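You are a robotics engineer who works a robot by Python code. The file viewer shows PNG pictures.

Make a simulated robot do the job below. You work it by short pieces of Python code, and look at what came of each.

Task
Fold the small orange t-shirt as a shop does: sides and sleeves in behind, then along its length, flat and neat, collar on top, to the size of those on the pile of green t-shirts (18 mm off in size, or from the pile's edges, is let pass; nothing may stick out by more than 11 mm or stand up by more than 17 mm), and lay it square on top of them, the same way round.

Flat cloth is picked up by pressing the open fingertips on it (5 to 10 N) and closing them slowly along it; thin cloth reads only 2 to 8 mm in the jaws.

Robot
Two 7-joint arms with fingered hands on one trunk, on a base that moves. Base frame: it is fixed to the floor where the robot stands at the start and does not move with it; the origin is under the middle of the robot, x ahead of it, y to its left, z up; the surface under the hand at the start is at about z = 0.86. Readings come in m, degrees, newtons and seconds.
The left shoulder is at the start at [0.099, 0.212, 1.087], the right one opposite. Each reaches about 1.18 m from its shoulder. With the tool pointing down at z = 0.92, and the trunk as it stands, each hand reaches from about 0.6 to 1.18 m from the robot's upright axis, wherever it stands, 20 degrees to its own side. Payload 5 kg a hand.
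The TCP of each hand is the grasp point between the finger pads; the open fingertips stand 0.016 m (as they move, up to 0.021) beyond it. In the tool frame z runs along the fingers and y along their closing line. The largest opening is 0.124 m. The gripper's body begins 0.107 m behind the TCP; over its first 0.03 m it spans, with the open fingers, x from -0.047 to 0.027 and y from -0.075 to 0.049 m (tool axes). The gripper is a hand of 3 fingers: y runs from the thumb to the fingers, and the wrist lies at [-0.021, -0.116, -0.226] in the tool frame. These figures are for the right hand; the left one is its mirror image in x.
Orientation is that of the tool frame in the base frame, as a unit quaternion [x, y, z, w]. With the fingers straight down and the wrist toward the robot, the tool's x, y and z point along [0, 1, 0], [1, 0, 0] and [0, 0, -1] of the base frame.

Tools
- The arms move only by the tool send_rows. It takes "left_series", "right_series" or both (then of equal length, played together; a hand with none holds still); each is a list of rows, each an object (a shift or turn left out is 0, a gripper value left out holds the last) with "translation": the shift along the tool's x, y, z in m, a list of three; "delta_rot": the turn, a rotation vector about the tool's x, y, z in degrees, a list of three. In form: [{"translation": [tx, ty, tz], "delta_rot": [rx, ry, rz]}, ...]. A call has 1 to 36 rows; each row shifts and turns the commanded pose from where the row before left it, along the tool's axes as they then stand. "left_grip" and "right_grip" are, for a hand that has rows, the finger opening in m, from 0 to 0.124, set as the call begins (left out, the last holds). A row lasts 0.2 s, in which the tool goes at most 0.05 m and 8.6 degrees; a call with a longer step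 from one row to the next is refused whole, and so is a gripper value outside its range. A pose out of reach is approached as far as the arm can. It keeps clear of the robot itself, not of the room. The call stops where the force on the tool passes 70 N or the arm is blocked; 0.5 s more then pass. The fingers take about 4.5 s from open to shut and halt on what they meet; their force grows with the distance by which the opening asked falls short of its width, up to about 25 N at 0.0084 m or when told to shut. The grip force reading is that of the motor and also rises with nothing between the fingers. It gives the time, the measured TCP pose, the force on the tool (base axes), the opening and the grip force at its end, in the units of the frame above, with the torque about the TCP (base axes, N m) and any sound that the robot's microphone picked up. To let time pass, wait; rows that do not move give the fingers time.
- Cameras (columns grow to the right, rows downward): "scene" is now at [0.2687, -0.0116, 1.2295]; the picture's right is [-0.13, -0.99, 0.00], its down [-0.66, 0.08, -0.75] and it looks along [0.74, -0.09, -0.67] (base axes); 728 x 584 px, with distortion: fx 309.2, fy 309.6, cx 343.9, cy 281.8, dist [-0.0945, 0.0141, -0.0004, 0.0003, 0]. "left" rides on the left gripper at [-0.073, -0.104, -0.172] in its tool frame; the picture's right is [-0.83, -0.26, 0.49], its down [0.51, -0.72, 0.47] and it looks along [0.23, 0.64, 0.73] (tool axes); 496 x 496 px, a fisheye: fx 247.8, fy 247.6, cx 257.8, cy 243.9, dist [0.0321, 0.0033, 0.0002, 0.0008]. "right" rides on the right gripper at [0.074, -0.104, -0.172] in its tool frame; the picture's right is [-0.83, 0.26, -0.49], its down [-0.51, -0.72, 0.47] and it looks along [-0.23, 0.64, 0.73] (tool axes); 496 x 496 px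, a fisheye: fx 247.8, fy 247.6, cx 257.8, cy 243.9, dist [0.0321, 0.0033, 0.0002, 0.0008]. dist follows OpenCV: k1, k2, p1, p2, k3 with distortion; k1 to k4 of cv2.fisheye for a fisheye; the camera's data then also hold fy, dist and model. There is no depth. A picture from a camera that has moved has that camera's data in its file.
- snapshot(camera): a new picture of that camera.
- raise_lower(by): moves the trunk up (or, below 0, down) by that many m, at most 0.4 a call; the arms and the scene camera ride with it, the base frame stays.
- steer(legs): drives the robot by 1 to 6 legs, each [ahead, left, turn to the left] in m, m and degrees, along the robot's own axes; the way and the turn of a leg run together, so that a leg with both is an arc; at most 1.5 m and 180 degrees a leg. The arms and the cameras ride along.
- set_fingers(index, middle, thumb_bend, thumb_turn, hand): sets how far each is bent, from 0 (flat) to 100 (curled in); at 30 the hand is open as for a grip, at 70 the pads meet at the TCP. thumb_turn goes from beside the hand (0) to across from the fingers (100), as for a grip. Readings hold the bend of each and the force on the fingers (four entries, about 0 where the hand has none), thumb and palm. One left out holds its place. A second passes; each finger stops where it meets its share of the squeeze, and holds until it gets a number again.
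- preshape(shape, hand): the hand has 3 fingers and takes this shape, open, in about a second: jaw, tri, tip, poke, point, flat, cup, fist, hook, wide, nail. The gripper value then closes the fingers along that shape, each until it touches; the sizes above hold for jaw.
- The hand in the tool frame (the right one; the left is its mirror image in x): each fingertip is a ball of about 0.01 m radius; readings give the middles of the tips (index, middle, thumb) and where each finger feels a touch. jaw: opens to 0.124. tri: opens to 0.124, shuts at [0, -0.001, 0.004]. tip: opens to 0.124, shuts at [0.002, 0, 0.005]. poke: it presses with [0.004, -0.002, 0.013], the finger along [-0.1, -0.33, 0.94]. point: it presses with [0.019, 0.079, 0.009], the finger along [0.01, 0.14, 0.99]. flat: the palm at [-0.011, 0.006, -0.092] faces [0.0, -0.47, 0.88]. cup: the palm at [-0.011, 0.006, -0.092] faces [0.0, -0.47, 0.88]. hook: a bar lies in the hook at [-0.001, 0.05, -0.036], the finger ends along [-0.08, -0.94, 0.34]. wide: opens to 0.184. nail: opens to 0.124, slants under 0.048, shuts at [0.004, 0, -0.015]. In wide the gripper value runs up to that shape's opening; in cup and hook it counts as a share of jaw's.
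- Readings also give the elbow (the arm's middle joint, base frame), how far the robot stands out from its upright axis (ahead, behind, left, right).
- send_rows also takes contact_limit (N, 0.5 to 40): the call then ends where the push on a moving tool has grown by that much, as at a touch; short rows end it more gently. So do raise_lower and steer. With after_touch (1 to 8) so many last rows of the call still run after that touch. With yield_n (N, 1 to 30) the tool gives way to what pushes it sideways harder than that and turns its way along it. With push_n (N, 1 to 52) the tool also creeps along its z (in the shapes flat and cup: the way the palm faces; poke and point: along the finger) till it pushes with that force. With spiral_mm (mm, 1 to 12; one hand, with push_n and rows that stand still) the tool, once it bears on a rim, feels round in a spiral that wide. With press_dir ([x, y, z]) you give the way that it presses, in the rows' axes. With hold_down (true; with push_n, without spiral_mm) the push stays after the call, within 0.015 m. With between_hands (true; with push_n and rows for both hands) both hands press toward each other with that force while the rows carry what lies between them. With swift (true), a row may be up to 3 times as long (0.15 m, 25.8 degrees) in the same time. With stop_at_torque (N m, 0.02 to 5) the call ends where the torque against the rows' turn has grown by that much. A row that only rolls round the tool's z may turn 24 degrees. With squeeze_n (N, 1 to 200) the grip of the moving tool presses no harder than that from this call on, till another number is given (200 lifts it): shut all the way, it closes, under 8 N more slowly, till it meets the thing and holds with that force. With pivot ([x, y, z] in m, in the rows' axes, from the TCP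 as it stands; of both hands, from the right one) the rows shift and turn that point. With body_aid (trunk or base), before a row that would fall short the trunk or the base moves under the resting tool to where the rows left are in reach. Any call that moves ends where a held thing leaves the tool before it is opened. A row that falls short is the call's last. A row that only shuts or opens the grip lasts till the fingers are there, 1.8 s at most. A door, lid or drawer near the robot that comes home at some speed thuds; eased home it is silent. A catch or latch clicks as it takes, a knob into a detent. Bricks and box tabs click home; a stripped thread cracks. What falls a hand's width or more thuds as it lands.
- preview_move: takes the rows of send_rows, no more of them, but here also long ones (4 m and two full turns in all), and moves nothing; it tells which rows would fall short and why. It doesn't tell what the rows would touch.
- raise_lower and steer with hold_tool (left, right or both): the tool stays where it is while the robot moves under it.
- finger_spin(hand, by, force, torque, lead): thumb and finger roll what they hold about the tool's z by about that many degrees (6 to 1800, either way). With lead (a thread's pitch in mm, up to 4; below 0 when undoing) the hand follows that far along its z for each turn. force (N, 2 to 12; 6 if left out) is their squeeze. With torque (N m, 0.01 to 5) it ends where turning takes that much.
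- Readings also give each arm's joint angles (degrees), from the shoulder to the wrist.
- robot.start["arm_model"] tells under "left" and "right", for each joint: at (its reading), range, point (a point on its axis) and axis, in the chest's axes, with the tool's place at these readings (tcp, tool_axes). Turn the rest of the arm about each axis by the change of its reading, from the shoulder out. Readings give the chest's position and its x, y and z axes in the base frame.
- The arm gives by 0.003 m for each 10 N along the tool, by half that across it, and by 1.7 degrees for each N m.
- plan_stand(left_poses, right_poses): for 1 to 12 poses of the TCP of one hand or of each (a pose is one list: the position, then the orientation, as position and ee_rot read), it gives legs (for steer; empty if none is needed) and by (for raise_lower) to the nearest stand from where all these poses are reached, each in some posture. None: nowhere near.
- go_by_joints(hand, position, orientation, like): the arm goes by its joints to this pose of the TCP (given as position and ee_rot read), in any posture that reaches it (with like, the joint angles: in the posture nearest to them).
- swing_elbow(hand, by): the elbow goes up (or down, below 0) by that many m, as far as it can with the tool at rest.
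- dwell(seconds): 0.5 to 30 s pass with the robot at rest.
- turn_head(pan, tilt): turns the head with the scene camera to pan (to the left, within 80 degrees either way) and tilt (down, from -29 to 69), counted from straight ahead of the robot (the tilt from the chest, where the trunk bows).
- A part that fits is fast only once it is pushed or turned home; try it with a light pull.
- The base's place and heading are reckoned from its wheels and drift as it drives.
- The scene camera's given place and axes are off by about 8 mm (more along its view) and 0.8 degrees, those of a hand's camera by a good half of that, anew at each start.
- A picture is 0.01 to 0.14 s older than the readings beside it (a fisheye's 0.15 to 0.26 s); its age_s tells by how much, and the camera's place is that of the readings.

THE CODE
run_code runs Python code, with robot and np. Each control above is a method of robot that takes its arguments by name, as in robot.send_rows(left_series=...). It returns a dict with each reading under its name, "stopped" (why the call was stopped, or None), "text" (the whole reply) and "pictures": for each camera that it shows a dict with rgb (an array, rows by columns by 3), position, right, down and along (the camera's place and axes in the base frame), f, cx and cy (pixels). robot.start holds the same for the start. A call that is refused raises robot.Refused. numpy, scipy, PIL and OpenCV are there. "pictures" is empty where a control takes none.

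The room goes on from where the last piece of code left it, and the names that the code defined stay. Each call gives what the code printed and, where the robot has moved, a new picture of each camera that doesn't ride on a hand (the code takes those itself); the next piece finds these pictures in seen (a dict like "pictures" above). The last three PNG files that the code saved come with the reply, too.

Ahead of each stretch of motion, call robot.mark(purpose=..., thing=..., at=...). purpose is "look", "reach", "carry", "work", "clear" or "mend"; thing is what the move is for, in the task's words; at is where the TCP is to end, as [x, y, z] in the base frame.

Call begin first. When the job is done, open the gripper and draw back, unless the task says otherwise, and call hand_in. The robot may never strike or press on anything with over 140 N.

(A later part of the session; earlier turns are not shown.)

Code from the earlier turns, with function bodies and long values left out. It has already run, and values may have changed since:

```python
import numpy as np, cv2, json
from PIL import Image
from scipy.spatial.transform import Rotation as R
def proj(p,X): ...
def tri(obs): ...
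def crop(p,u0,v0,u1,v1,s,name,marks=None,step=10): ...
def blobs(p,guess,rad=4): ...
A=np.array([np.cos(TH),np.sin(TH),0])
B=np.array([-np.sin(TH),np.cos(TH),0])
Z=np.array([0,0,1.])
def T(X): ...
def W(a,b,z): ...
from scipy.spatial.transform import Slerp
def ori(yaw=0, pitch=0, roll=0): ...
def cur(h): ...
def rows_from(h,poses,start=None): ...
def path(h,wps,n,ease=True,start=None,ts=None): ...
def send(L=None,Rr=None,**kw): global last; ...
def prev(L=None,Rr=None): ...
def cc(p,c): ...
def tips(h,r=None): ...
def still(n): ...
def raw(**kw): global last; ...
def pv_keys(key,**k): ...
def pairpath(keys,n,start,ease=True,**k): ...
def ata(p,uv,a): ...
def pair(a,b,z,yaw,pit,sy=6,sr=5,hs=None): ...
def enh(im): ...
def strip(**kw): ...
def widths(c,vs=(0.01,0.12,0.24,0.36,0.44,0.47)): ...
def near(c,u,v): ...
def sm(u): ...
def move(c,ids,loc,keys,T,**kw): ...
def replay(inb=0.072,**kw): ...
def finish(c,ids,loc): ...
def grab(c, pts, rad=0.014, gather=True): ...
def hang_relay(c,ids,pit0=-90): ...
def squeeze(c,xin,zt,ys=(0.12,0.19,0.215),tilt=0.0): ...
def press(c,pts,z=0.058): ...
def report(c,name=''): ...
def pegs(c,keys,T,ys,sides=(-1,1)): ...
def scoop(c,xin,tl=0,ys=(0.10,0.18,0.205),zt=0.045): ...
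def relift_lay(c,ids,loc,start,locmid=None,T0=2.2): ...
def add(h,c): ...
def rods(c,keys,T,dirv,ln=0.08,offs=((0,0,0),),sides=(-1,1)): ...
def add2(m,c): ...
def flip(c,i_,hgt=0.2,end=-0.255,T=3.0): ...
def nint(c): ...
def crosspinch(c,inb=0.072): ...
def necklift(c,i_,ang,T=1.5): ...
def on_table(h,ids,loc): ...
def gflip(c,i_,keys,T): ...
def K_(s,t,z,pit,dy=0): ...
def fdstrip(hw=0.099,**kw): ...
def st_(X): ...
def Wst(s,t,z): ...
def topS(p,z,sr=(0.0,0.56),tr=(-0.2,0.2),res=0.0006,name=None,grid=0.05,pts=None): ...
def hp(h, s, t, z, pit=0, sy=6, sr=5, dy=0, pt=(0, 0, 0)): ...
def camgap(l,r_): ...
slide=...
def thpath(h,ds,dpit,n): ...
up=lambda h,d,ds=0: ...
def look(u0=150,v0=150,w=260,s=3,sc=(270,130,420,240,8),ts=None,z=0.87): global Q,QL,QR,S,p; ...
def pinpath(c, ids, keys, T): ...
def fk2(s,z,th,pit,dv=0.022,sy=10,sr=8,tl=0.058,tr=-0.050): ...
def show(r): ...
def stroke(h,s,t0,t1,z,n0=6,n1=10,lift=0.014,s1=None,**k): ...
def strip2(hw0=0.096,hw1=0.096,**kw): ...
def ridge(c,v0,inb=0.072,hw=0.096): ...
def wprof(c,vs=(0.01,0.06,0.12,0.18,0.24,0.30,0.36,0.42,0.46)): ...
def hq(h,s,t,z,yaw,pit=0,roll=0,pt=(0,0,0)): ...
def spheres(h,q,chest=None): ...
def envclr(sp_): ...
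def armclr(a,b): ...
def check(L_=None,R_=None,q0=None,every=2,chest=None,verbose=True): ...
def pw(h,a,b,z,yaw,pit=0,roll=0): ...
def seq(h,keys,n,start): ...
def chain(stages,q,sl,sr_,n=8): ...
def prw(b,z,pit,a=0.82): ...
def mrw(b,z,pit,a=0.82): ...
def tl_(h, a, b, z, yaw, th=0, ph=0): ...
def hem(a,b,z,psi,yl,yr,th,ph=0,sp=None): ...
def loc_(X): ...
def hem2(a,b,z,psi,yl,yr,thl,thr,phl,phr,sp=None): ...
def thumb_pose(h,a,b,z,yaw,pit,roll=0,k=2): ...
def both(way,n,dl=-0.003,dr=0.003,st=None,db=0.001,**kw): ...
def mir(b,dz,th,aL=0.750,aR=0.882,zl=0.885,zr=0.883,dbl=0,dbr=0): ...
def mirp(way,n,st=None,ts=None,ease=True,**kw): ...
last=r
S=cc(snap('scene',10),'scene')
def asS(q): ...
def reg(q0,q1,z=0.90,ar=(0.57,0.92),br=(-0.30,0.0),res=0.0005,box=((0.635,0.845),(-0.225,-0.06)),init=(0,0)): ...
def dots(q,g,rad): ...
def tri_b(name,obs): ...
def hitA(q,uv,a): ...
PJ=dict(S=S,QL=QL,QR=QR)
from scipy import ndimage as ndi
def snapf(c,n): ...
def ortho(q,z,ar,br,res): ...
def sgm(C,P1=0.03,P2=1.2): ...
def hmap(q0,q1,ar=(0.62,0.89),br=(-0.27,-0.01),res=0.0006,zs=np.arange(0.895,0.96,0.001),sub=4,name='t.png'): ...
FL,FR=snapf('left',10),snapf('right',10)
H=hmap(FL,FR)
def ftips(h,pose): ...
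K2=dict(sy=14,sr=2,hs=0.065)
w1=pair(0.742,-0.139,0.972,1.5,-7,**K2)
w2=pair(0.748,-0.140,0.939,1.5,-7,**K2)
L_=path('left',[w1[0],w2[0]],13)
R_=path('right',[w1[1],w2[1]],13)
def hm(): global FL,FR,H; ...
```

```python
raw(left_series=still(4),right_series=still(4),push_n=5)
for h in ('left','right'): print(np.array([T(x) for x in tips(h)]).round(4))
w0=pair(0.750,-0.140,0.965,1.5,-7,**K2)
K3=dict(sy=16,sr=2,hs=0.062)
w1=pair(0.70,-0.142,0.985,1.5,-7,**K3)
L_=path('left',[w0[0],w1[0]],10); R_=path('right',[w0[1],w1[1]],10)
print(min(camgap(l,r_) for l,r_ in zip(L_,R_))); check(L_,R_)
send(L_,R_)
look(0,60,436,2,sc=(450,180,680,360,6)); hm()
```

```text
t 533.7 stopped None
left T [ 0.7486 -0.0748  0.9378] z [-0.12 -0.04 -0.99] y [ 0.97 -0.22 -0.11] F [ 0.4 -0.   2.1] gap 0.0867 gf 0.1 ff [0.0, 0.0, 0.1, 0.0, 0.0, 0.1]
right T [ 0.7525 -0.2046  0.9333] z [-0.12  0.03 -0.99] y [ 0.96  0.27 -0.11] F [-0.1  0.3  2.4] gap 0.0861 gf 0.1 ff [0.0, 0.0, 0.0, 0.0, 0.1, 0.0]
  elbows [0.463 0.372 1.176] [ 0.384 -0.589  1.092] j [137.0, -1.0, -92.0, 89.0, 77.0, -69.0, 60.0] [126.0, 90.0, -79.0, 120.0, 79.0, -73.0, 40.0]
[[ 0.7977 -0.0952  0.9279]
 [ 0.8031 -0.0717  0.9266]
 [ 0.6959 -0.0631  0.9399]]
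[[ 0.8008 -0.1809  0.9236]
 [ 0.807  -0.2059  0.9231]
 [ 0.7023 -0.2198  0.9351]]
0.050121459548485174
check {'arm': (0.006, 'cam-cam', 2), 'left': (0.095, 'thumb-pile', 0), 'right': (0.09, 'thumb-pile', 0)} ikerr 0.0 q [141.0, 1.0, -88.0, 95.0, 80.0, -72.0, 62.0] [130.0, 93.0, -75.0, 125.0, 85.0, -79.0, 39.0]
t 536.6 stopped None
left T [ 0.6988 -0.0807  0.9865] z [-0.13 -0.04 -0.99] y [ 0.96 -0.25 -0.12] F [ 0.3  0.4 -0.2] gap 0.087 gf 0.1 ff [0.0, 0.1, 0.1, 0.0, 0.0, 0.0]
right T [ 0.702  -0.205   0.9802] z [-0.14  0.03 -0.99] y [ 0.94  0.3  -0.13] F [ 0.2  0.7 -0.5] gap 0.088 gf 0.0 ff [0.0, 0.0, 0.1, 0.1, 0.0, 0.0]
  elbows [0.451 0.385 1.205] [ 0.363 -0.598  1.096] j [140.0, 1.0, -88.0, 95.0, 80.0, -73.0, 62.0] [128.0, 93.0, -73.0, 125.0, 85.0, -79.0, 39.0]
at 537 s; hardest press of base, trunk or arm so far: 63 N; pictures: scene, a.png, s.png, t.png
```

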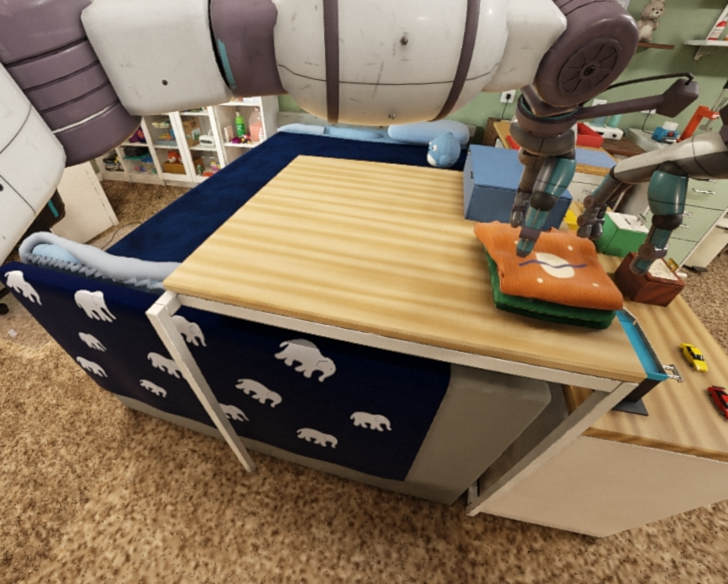

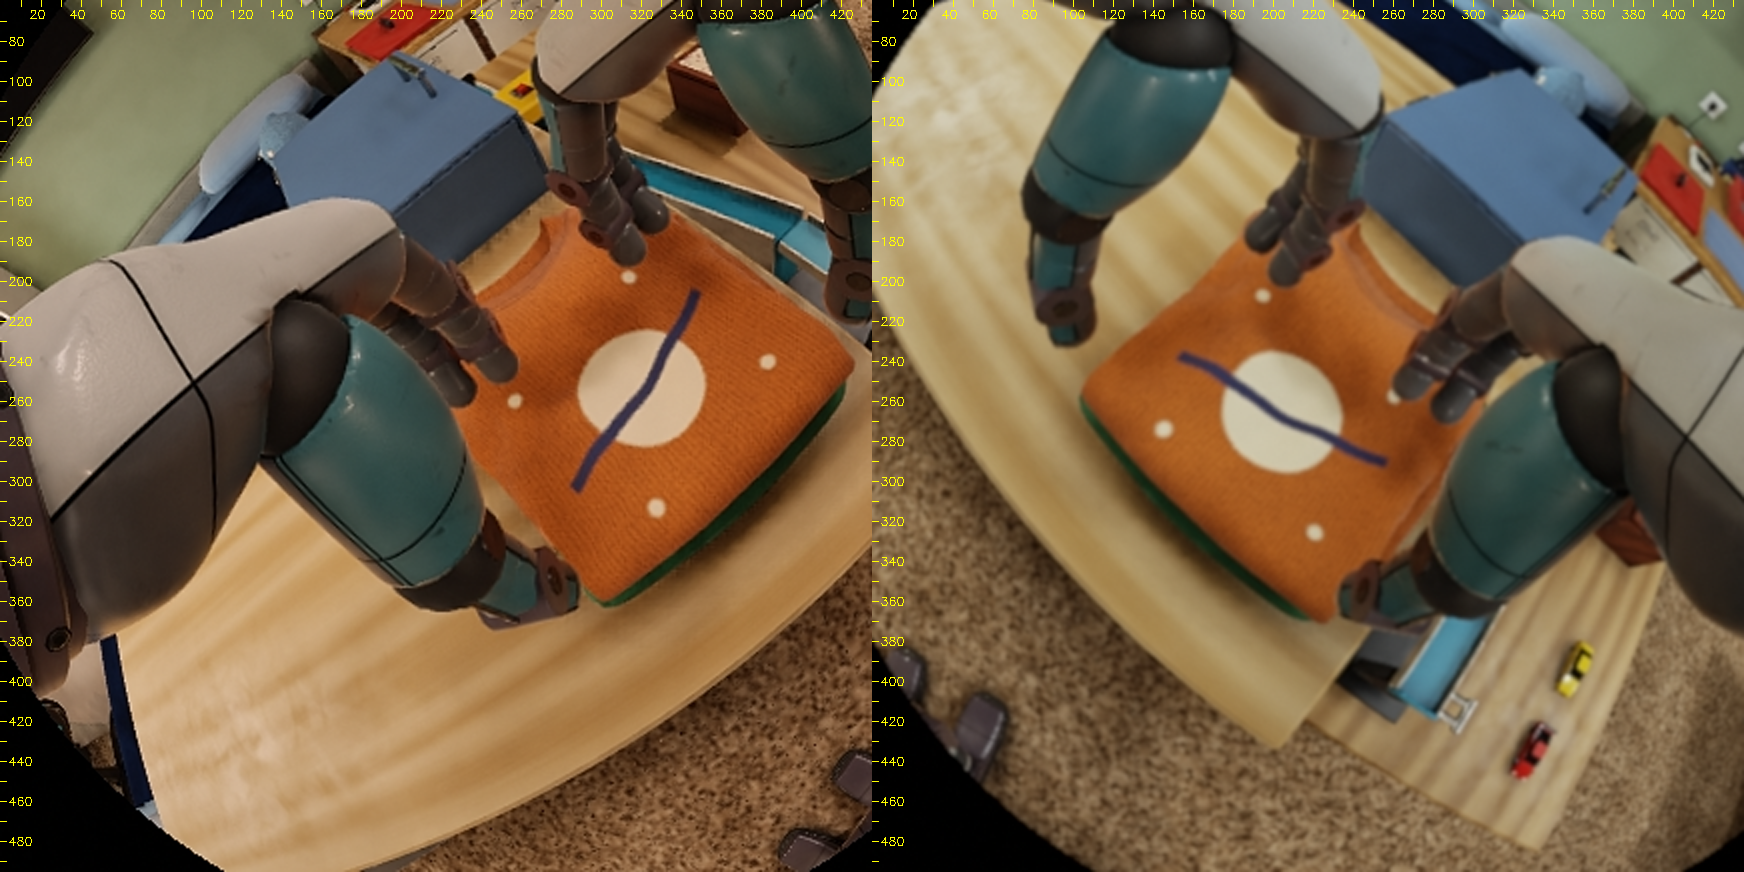

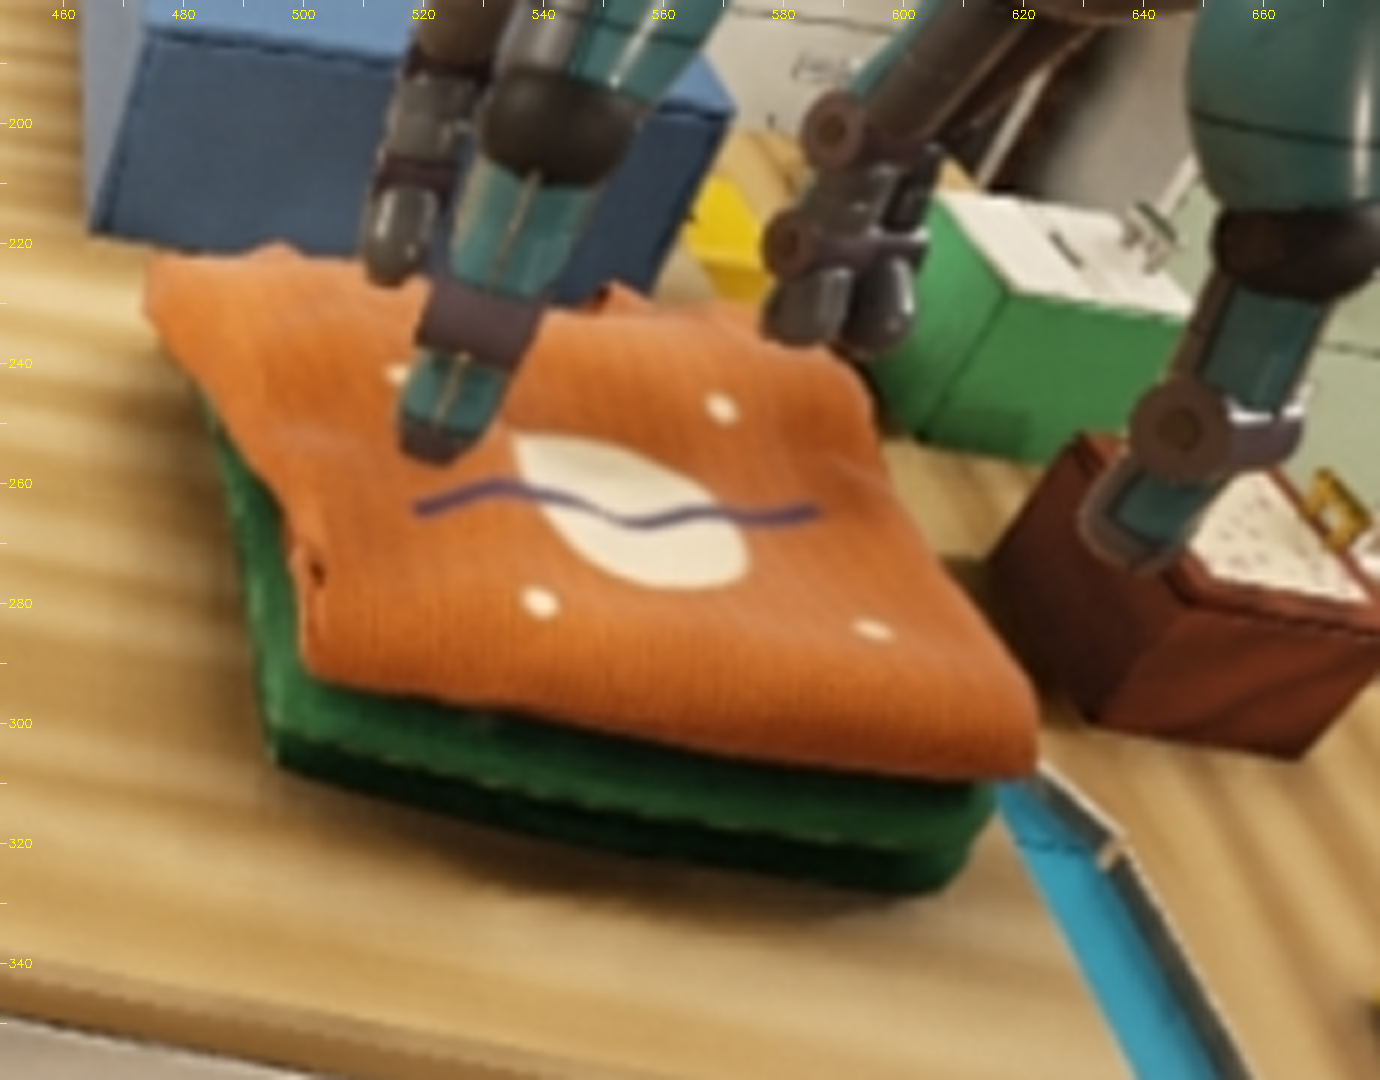

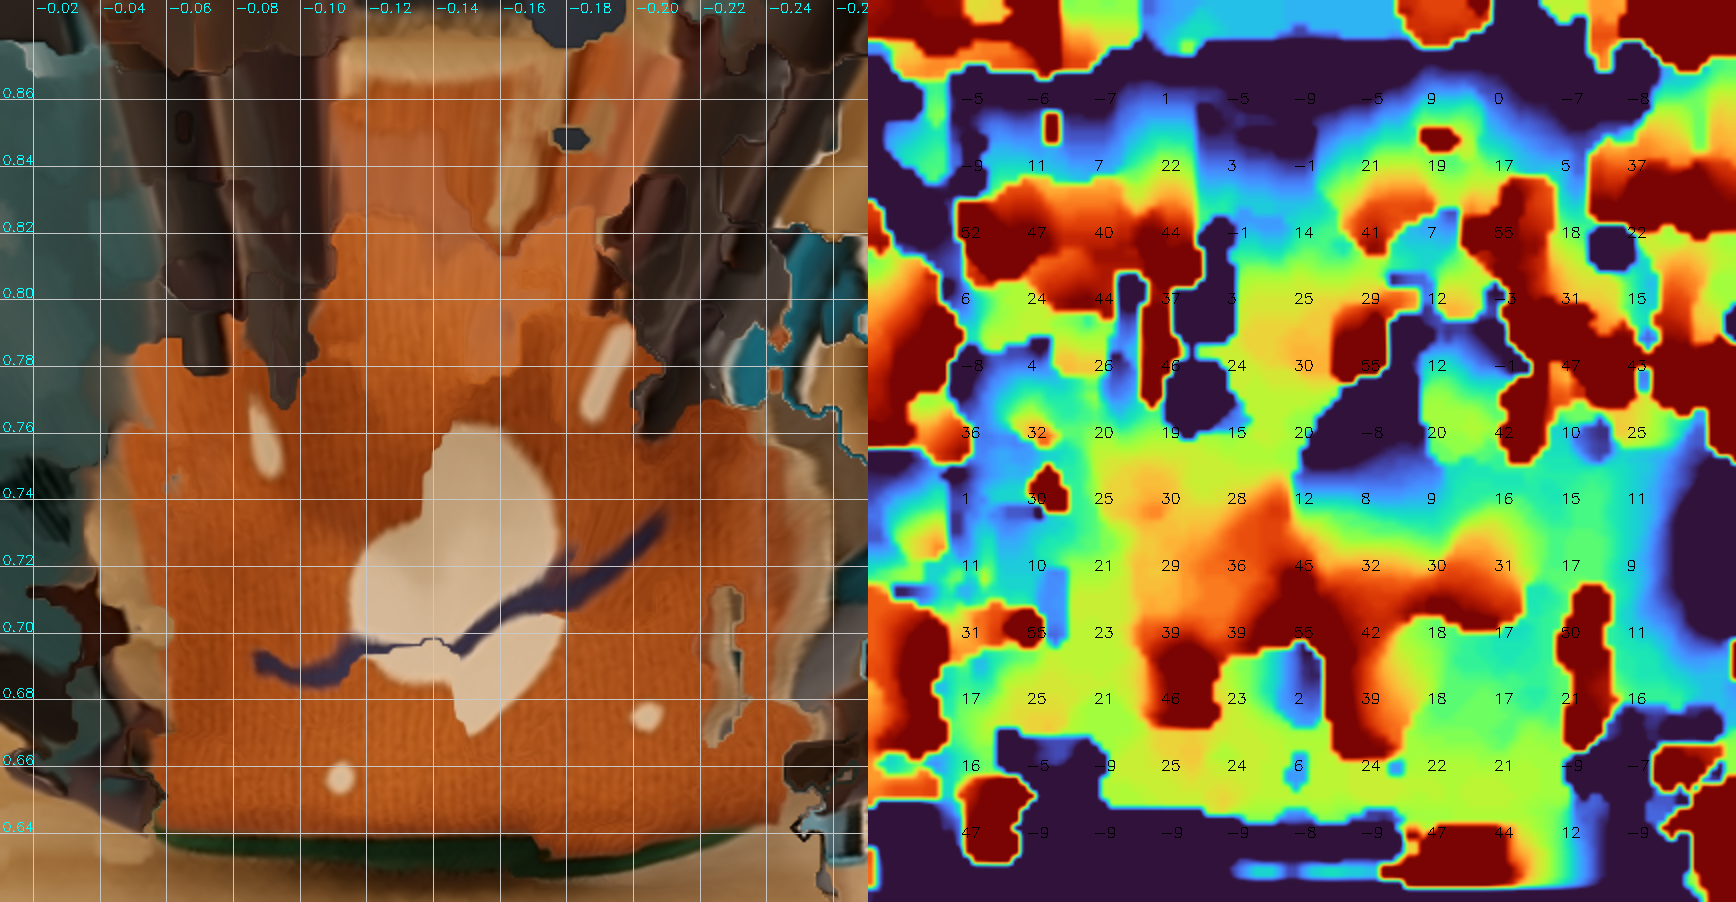

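```python
DOTS={'N':(0.752,-0.092,0.932),'F':(0.765,-0.187,0.932),'N2':(0.657,-0.1125,0.932),'F2':(0.673,-0.2016,0.929)}
def finddot(q,X,rad):
    uv=proj(q,W(*X))[0]
    if not(rad*2<uv[0]<q['rgb'].shape[1]-rad*2-1 and rad*2<uv[1]<q['rgb'].shape[0]-rad*2-1): return None
    g=cv2.GaussianBlur(q['rgb'][...,2].astype(np.float32),(0,0),1.2)-cv2.GaussianBlur(q['rgb'][...,2].astype(np.float32),(0,0),6)
    u,v=uv.round().astype(int); w=g[v-rad:v+rad+1,u-rad:u+rad+1]
    if w.max()<25: return None
    j=np.unravel_index(w.argmax(),w.shape); c=blobs(q,[(u-rad+j[1],v-rad+j[0])],min(rad,6))[0]
    return c
def dotcal(cams_,skip=()):
    res={k:[] for k in cams_}
    for n,X in DOTS.items():
        o={k:finddot(q,X,4 if k=='S' else 8) for k,q in cams_.items() if (k,n) not in skip}; o={k:v for k,v in o.items() if v is not None}
        if len(o)<2: print(n,'missing'); continue
        Xn,e=tri([(cams_[k],v) for k,v in o.items()]); print(n,T(Xn).round(4),'h',round((Xn[2]-0.904)*1000,1),{k:x.tolist() for k,x in zip(o,e)})
        if 'S' in o and max(np.abs(x).max() for x in e)<5:
            DOTS[n]=tuple(T(Xn))
            for k,v in o.items(): res[k].append(v-proj(cams_[k],Xn)[0])
    for k in cams_:
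        if res[k]: cams_[k]['duv']=tuple(np.mean(res[k],0))
    print({k:np.round(q.get('duv',(0,0)),2) for k,q in cams_.items()})
FS=snapf('scene',10)
dotcal(dict(S=FS,L=FL,R=FR),skip=[('S','N'),('R','F')])
H=hmap(FL,FR)
for uv in [(480,222.5),(505,222.5),(545,231.5),(560,232.5),(575,232),(590,240)]:
    print(uv,[hitA(S,uv,a).round(3).tolist() for a in (0.79,0.80,0.81,0.82)])
```

```text
N [ 0.7444 -0.0938  0.945 ] h 41.0 {'L': [-0.9, -0.9], 'R': [-0.7, 0.9]}
F [ 0.7621 -0.1858  0.9347] h 30.7 {'S': [0.8, 0.4], 'L': [-1.1, 0.3]}
N2 [ 0.6569 -0.1124  0.9324] h 28.4 {'S': [0.5, 0.1], 'L': [-2.0, -0.0], 'R': [-0.2, 1.3]}
F2 [ 0.6733 -0.2018  0.9294] h 25.4 {'S': [0.5, 0.0], 'L': [-1.6, -0.1], 'R': [-0.4, 1.1]}
{'S': array([-0.59, -0.16]), 'L': array([ 1.6 , -0.05]), 'R': array([ 0.3 , -1.22])}
(480, 222.5) [[0.79, -0.029, 0.942], [0.8, -0.031, 0.937], [0.81, -0.034, 0.932], [0.82, -0.036, 0.927]]
(505, 222.5) [[0.79, -0.072, 0.95], [0.8, -0.075, 0.944], [0.81, -0.078, 0.939], [0.82, -0.081, 0.934]]
(545, 231.5) [[0.79, -0.145, 0.944], [0.8, -0.149, 0.939], [0.81, -0.153, 0.933], [0.82, -0.158, 0.928]]
(560, 232.5) [[0.79, -0.17, 0.946], [0.8, -0.175, 0.941], [0.81, -0.18, 0.936], [0.82, -0.184, 0.931]]
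(575, 232) [[0.79, -0.194, 0.952], [0.8, -0.199, 0.947], [0.81, -0.205, 0.942], [0.82, -0.21, 0.937]]
(590, 240) [[0.79, -0.226, 0.941], [0.8, -0.231, 0.936], [0.81, -0.237, 0.93], [0.82, -0.243, 0.925]]
at 537 s; hardest press of base, trunk or arm so far: 63 N; pictures: t.png
```

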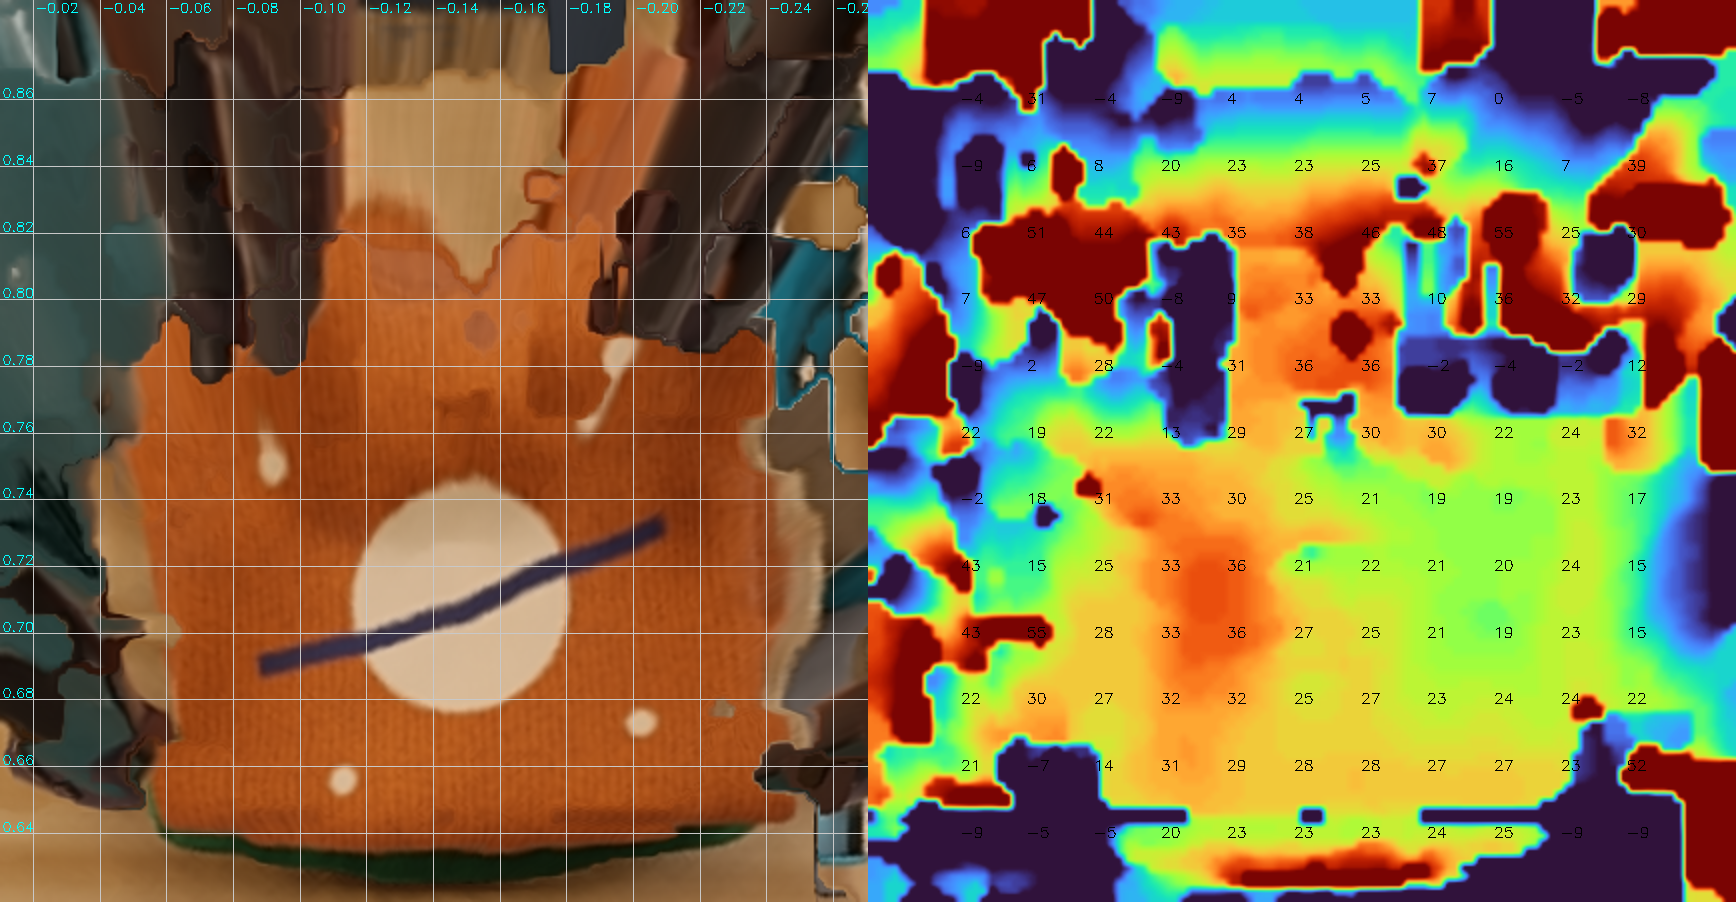

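```python
goal=tl_('right',0.85,-0.295,0.95,90,48,0)
R_=path('right',[tl_('right',0.76,-0.27,0.995,50,15,0),goal],18)
print(max(np.linalg.norm(r['delta_rot']) for r in rows_from('right',R_)))
q=check(None,R_); prev(None,R_)
print([ (nm,T(c).round(3).tolist()) for c,rr_,nm in spheres('right',q['right'])])
# height of things on the cabinet to the right
Image.fromarray(np.hstack([crop(PJ['S'],560,170,728,440,4,None),])).save('s.png')
Image.fromarray(np.hstack([crop(PJ['QR'],200,220,440,490,4,None),])).save('a.png')
```

```text
6.28646167387668
check {'arm': (0.021, 'cam-cam', 0), 'left': (0.137, 'thumb-pile', 0), 'right': (0.124, 'thumb-pile', 17)} ikerr 0.0677 q [140.0, 1.0, -88.0, 95.0, 80.0, -73.0, 62.0] [170.0, 93.0, -135.0, 83.0, 164.0, -71.0, -88.0]
right hand would fall short: row 15, 16, 17, 18 (row 15: joint 5 at its end (1 is at the shoulder); short by 0.01 m and 4.0 degrees; another posture of the arm reaches the last pose; with body_aid the robot looks for a place from which the rows are in reach)
right fingertips at the last pose, as now bent (base frame): [[0.683, -0.554, 0.982], [0.705, -0.564, 0.982], [0.665, -0.624, 0.904]]
[('upper', [0.231, -0.29, 1.081]), ('upper', [0.281, -0.399, 1.076]), ('upper', [0.331, -0.508, 1.072]), ('elbow', [0.371, -0.595, 1.069]), ('fore', [0.74, -0.541, 1.061]), ('fore', [0.68, -0.55, 1.062]), ('fore', [0.631, -0.557, 1.063]), ('fore', [0.581, -0.564, 1.065]), ('fore', [0.512, -0.574, 1.066]), ('fore', [0.453, -0.583, 1.067]), ('wrist', [0.809, -0.531, 1.06]), ('wrist', [0.809, -0.532, 1.06]), ('hand', [0.811, -0.453, 1.052]), ('hand', [0.812, -0.393, 1.042]), ('hand', [0.811, -0.341, 1.065]), ('thumb', [0.805, -0.377, 0.983]), ('cam', [0.719, -0.483, 1.027]), ('stalk', [0.758, -0.484, 1.039])]
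at 537 s; hardest press of base, trunk or arm so far: 63 N; pictures: scene, s.png, a.png
```

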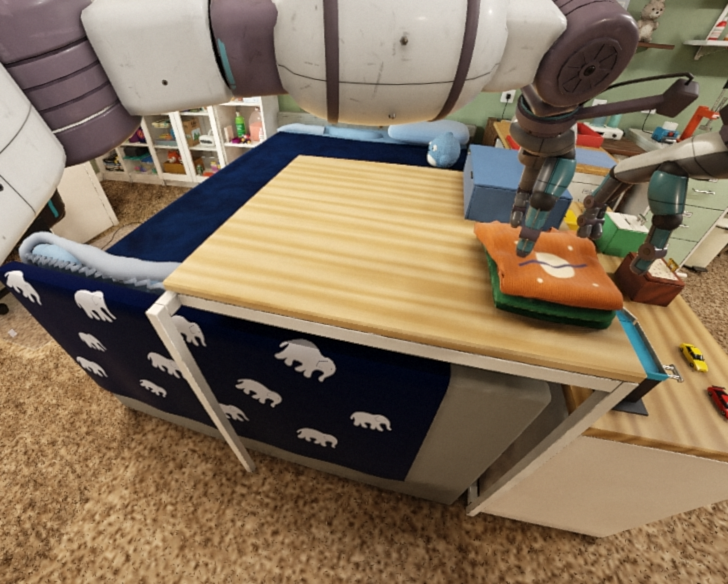

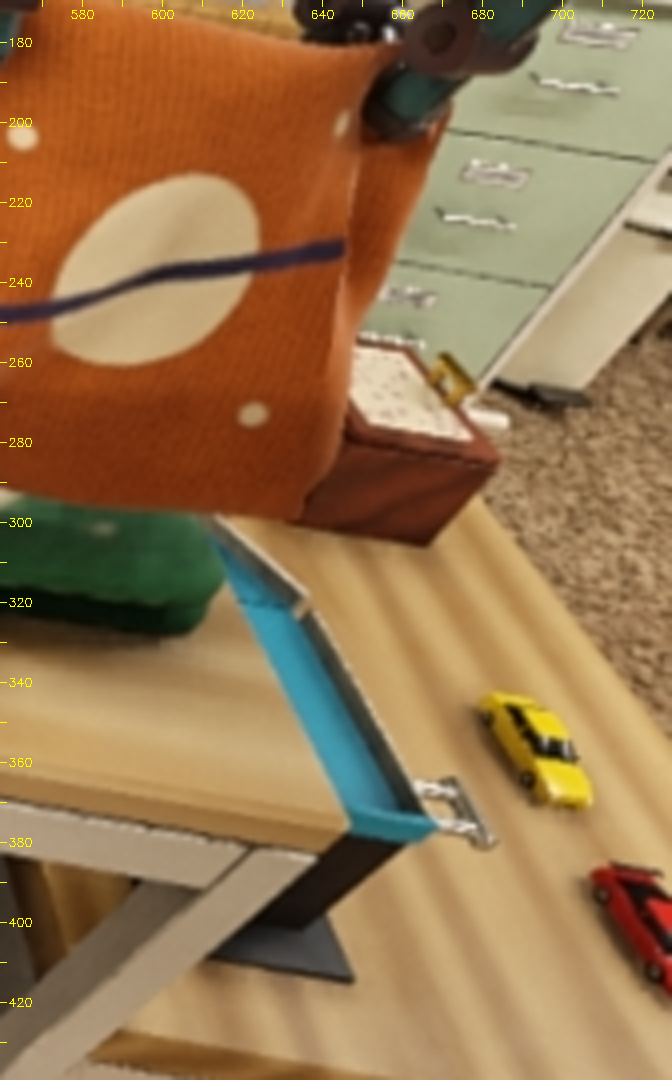

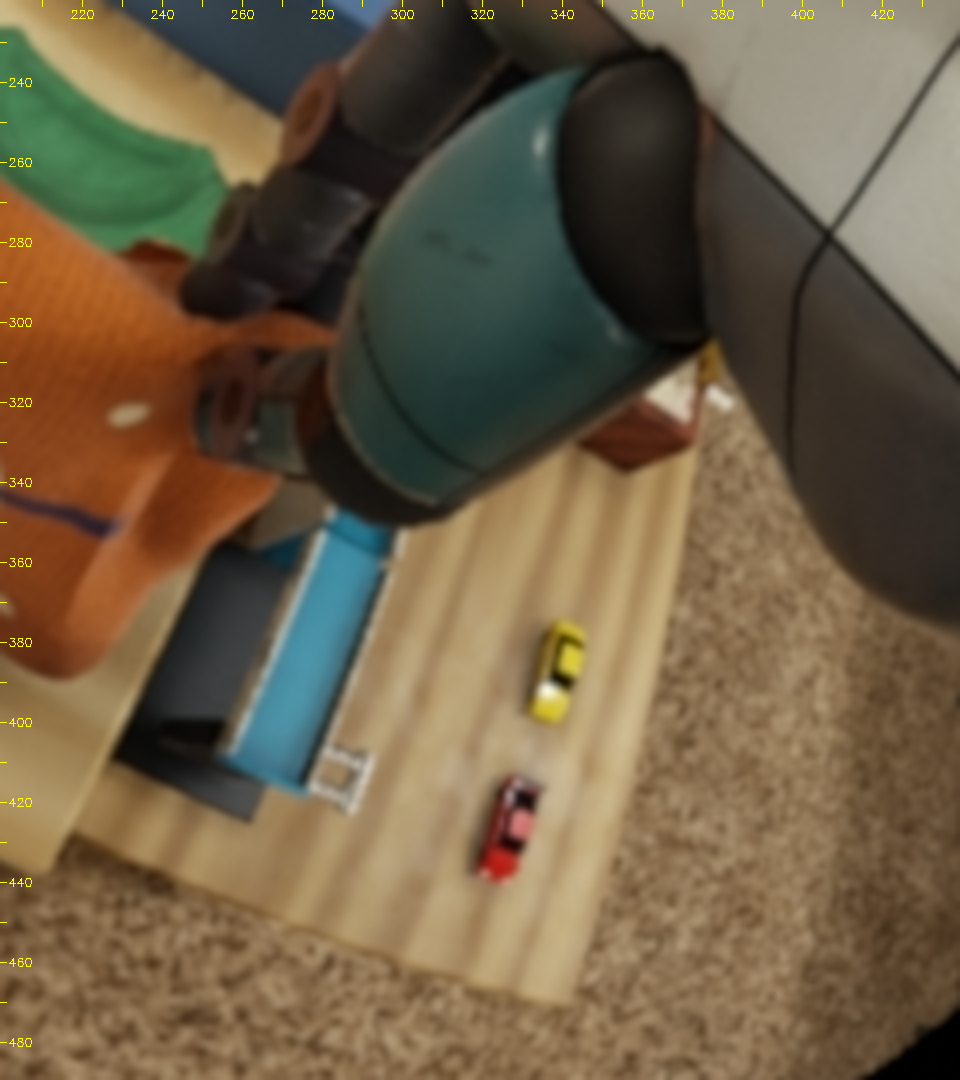

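```python
tri_b('track',[(PJ['S'],(668,378),0),(PJ['QR'],(277,419),0)]); tri_b('car',[(PJ['S'],(694,357),0),(PJ['QR'],(339,387),0)]); tri_b('box',[(PJ['S'],(666,306),0),(PJ['QR'],(356,338),0)]);tri_b('boxtop',[(PJ['S'],(684,284),0),(PJ['QR'],(371,325),0)])
q0={h:np.array(last[h+'_joint angles'],float) for h in ('left','right')}
for yaw,pit,roll in [(60,40,0),(60,30,15),(70,30,0),(70,40,15),(50,40,15),(50,30,25),(45,45,0),(60,45,15)]:
    o=ori(yaw,pit,roll); cam=W(0.73,-0.43,1.01); P_=cam-o.apply([0.074,-0.104,-0.172])
    R_=path('right',[(0.5*(cur('right')[0]+P_)+Z*0.02,Slerp([0,1],R.concatenate([cur('right')[1],o]))(0.5)),(P_,o)],14)
    print(yaw,pit,roll,T(P_).round(3),ftips('right',(P_,o))[2].round(3)); q=check(None,R_)
```

```text
track [ 0.6552 -0.4134  0.7664] [[0.1, 0.0], [-0.1, -0.1]]
car [ 0.8194 -0.6158  0.6699] [[-0.9, -0.3], [0.3, 0.4]]
box [ 0.9984 -0.6356  0.6699] [[-0.5, -0.2], [0.2, 0.3]]
boxtop [ 1.016  -0.6365  0.741 ] [[-4.3, -1.6], [1.6, 2.6]]
60 40 0 [ 0.889 -0.302  0.945] [ 0.872 -0.336  0.909]
check {'arm': (0.018, 'cam-cam', 0), 'left': (0.137, 'thumb-pile', 0), 'right': (0.112, 'thumb-pile', 12)} ikerr 0.0001 q [140.0, 1.0, -88.0, 95.0, 80.0, -73.0, 62.0] [157.0, 94.0, -124.0, 87.0, 162.0, -45.0, -80.0]
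60 30 15 [ 0.845 -0.285  0.902] [ 0.823 -0.323  0.872]
check {'arm': (0.019, 'cam-cam', 0), 'left': (0.137, 'thumb-pile', 0), 'right': (0.081, 'hand-box', 13)} ikerr 0.0 q [140.0, 1.0, -88.0, 95.0, 80.0, -73.0, 62.0] [135.0, 91.0, -106.0, 85.0, 159.0, -56.0, -70.0]
70 30 0 [ 0.86  -0.29   0.913] [ 0.846 -0.331  0.884]
check {'arm': (0.018, 'cam-cam', 0), 'left': (0.137, 'thumb-pile', 0), 'right': (0.091, 'hand-box', 13)} ikerr 0.0 q [140.0, 1.0, -88.0, 95.0, 80.0, -73.0, 62.0] [132.0, 91.0, -100.0, 86.0, 155.0, -54.0, -78.0]
70 40 15 [ 0.823 -0.252  0.935] [ 0.811 -0.288  0.898]
check {'arm': (0.02, 'cam-cam', 0), 'left': (0.137, 'thumb-pile', 0), 'right': (0.077, 'thumb-pile', 12)} ikerr 0.0213 q [140.0, 1.0, -88.0, 95.0, 80.0, -73.0, 62.0] [170.0, 92.0, -138.0, 88.0, 164.0, -62.0, -76.0]
50 40 15 [ 0.878 -0.295  0.935] [ 0.855 -0.324  0.898]
check {'arm': (0.019, 'cam-cam', 0), 'left': (0.137, 'thumb-pile', 0), 'right': (0.102, 'thumb-pile', 12)} ikerr 0.0014 q [140.0, 1.0, -88.0, 95.0, 80.0, -73.0, 62.0] [170.0, 95.0, -137.0, 86.0, 164.0, -47.0, -72.0]
50 30 25 [ 0.844 -0.286  0.9  ] [ 0.816 -0.319  0.87 ]
check {'arm': (0.02, 'cam-cam', 0), 'left': (0.137, 'thumb-pile', 0), 'right': (0.079, 'hand-box', 13)} ikerr 0.0001 q [140.0, 1.0, -88.0, 95.0, 80.0, -73.0, 62.0] [151.0, 92.0, -123.0, 85.0, 162.0, -55.0, -64.0]
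45 45 0 [ 0.92  -0.344  0.962] [ 0.897 -0.37   0.922]
check {'arm': (0.018, 'cam-cam', 0), 'left': (0.137, 'thumb-pile', 0), 'right': (0.13, 'thumb-pile', 4)} ikerr 0.0001 q [140.0, 1.0, -88.0, 95.0, 80.0, -73.0, 62.0] [160.0, 99.0, -124.0, 90.0, 160.0, -31.0, -77.0]
60 45 15 [ 0.856 -0.266  0.953] [ 0.839 -0.296  0.913]
check {'arm': (0.019, 'cam-cam', 0), 'left': (0.137, 'thumb-pile', 0), 'right': (0.094, 'thumb-pile', 12)} ikerr 0.0261 q [140.0, 1.0, -88.0, 95.0, 80.0, -73.0, 62.0] [170.0, 96.0, -135.0, 89.0, 164.0, -53.0, -74.0]
at 537 s; hardest press of base, trunk or arm so far: 63 N; pictures: none, as the robot has not moved
```

```python
o=ori(62,27,0); cam=W(0.735,-0.45,1.005); P_=cam-o.apply([0.074,-0.104,-0.172])
print(T(P_).round(3),ftips('right',(P_,o)).round(3))
R_=path('right',[(W(0.78,-0.305,0.975),ori(42,10,0)),(P_,o)],15)
q=check(None,R_); r_=prev(None,R_)
if 'every row is in reach' in r_['text']:
    robot.mark(purpose='look',thing='hump in the orange t-shirt, from the side',at=[float(v) for v in P_])
    send(None,R_)
    FR=snapf('right',10); FR8=dict(FR); FR8['rgb']=FR['rgb'].round().astype(np.uint8)
    uv=proj(FR,W(0.76,-0.23,0.92))[0].astype(int); print(uv)
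    crop(FR8,max(uv[0]-140,0),uv[1]-130,uv[0]+140,uv[1]+120,6,'a.png')
```

```text
[ 0.881 -0.334  0.899] [[ 0.897 -0.287  0.919]
 [ 0.918 -0.298  0.919]
 [ 0.861 -0.374  0.872]]
check {'arm': (0.022, 'cam-cam', 0), 'left': (0.137, 'thumb-pile', 0), 'right': (0.095, 'hand-box', 14)} ikerr 0.0 q [140.0, 1.0, -88.0, 95.0, 80.0, -73.0, 62.0] [131.0, 92.0, -99.0, 84.0, 150.0, -51.0, -73.0]
every row is in reach
right fingertips at the last pose, as now bent (base frame): [[0.722, -0.603, 0.919], [0.738, -0.622, 0.919], [0.656, -0.671, 0.871]]
t 540.1 stopped None
left T [ 0.6992 -0.0806  0.9863] z [-0.14 -0.03 -0.99] y [ 0.96 -0.25 -0.12] F [ 0.2  0.8 -0.1] gap 0.087 gf 0.0 ff [0.0, 0.0, 0.1, 0.0, 0.0, 0.0]
right T [ 0.8814 -0.3324  0.899 ] z [ 0.21  0.41 -0.89] y [0.41 0.79 0.46] F [0.1 0.7 0. ] gap 0.088 gf 0.0 ff [0.1, 0.1, 0.0, 0.1, 0.0, 0.0]
  elbows [0.451 0.384 1.204] [ 0.368 -0.596  1.082] j [140.0, 1.0, -88.0, 95.0, 80.0, -73.0, 62.0] [128.0, 92.0, -96.0, 84.0, 151.0, -51.0, -74.0]
[129 176]
at 540 s; hardest press of base, trunk or arm so far: 63 N; pictures: scene, a.png
```

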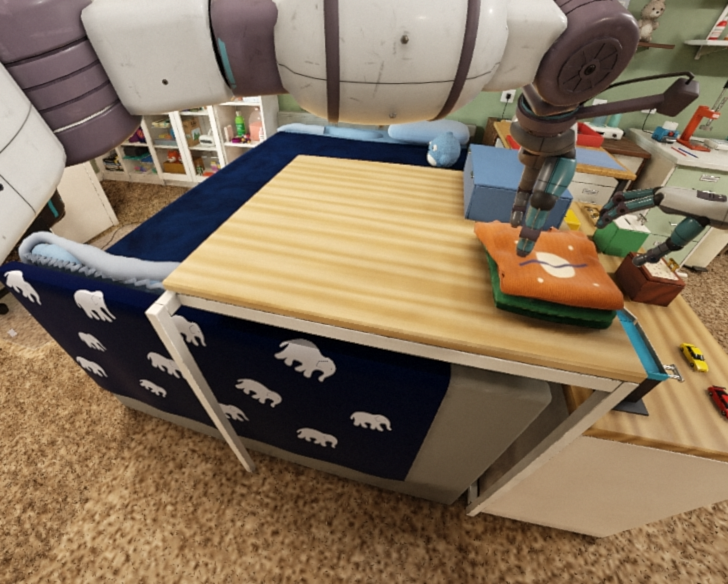

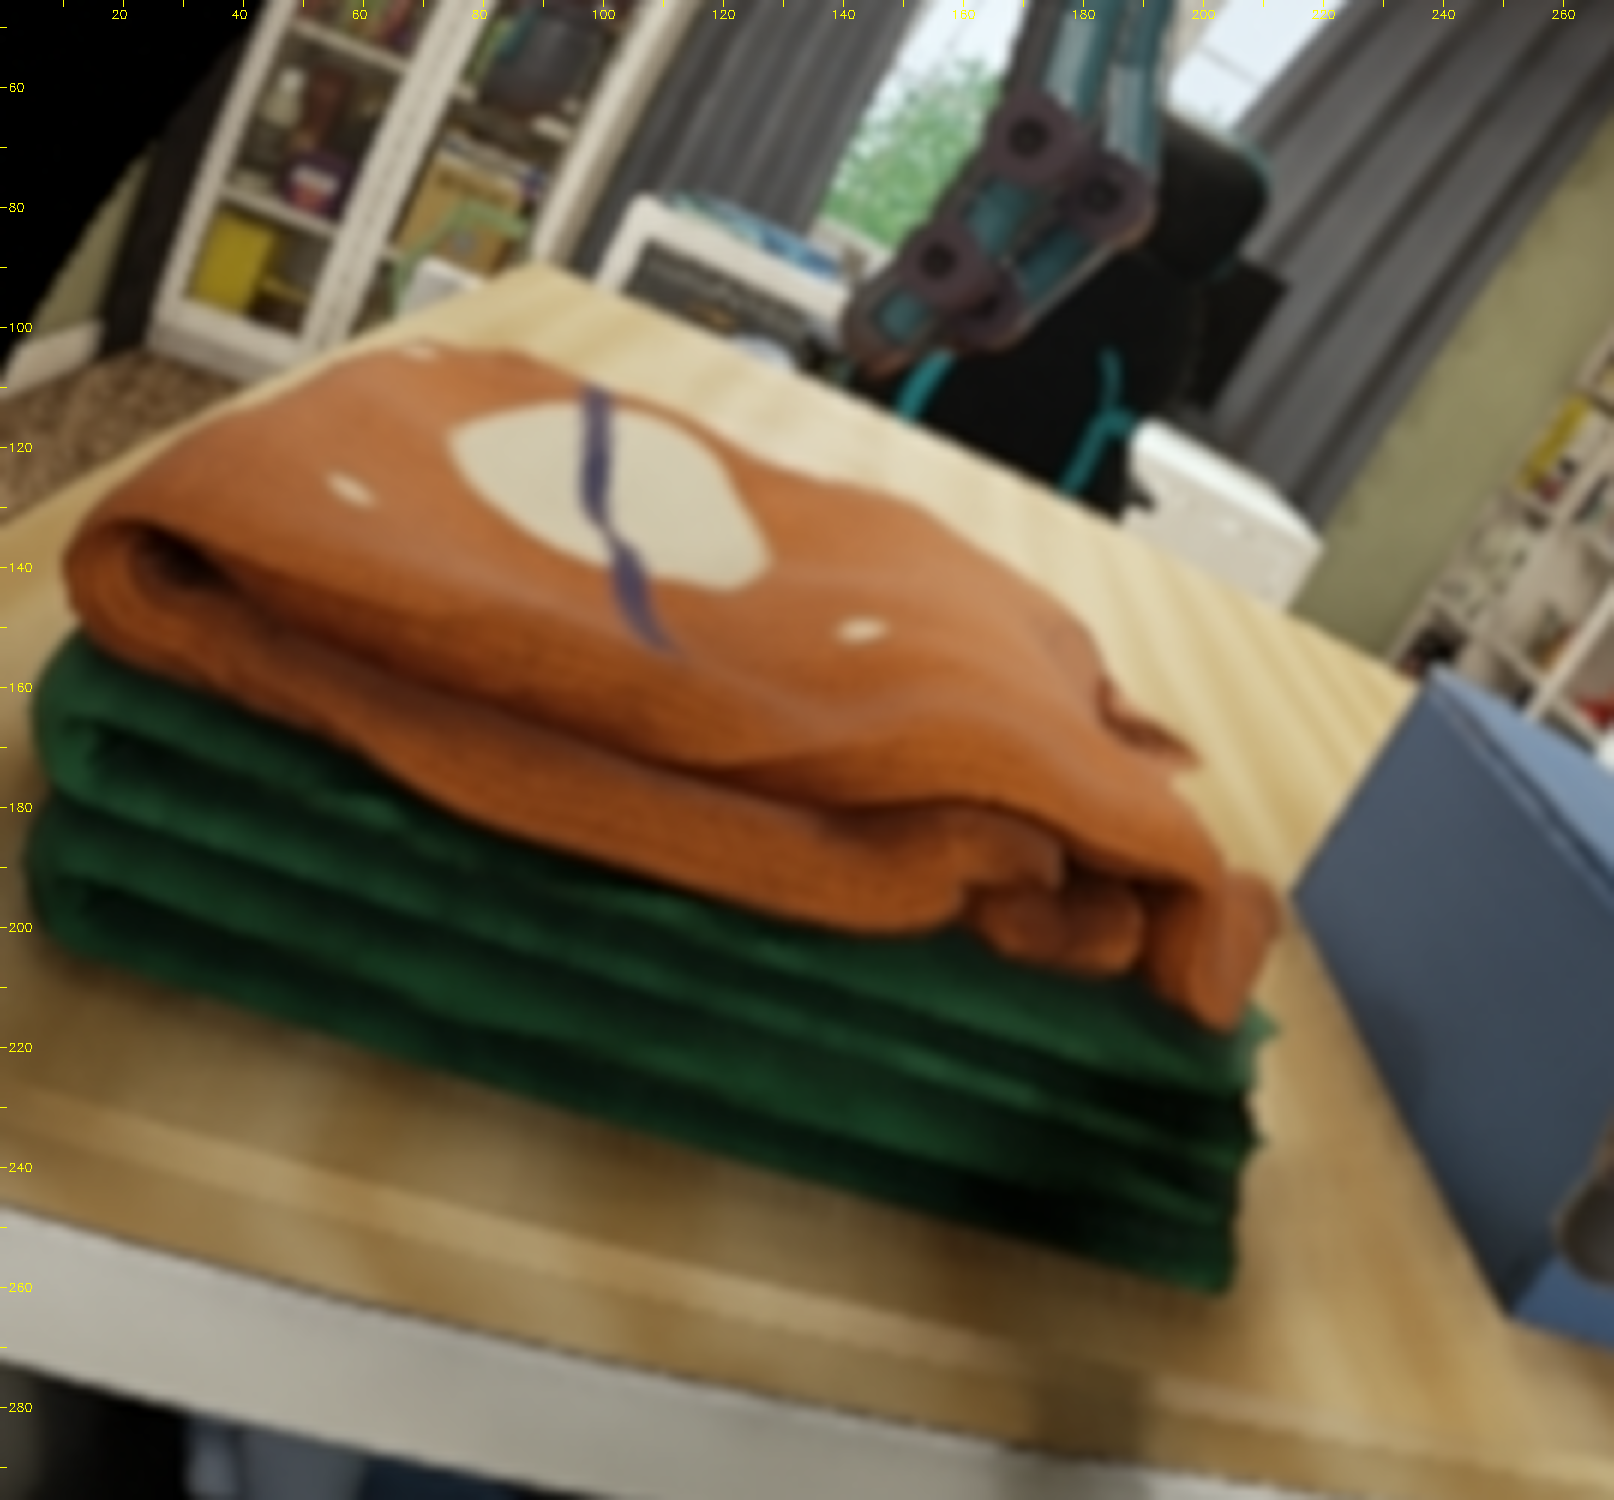

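```python
def sideV(q,b,ar=(0.61,0.90),zr=(0.86,0.98),res=0.00017,flip=False):
    a=np.arange(ar[0],ar[1],res); z=np.arange(zr[1],zr[0],-res); ZZ,AA=np.meshgrid(z,a,indexing='ij')
    X=AA.reshape(-1,1)*A+b*B+ZZ.reshape(-1,1)*Z; uv=proj(q,X).astype(np.float32)
    im=cv2.remap(q['rgb'].astype(np.float32),uv[:,0].reshape(AA.shape),uv[:,1].reshape(AA.shape),cv2.INTER_CUBIC)
    im=np.clip(im+(im-cv2.GaussianBlur(im,(0,0),10))*1.0,0,255); im=(255*(im/255)**0.7).astype(np.uint8); ov=im.copy()
    for x in np.arange(np.ceil(ar[0]/0.02)*0.02,ar[1],0.02):
        c=int((x-ar[0])/res); cv2.line(ov,(c,0),(c,im.shape[0]),(255,255,255),1)
        for m in (im,ov): cv2.putText(m,f'{x:.2f}',(c+2,14),0,0.5,(0,255,255),1)
    for x in np.arange(0.864,zr[1],0.01):
        r=int((zr[1]-x)/res); cv2.line(ov,(0,r),(im.shape[1],r),(255,255,255),1)
        for m in (im,ov): cv2.putText(m,f'{x:.3f}',(2,r-2),0,0.5,(0,255,255),1)
    return cv2.addWeighted(im,0.75,ov,0.25,0)
SIDE1=FR
Image.fromarray(sideV(FR,-0.238)).save('a.png')
print(T(FR['position']))
```

```text
[ 0.7345575  -0.45087365  1.0098598 ]
at 540 s; hardest press of base, trunk or arm so far: 63 N; pictures: a.png
```

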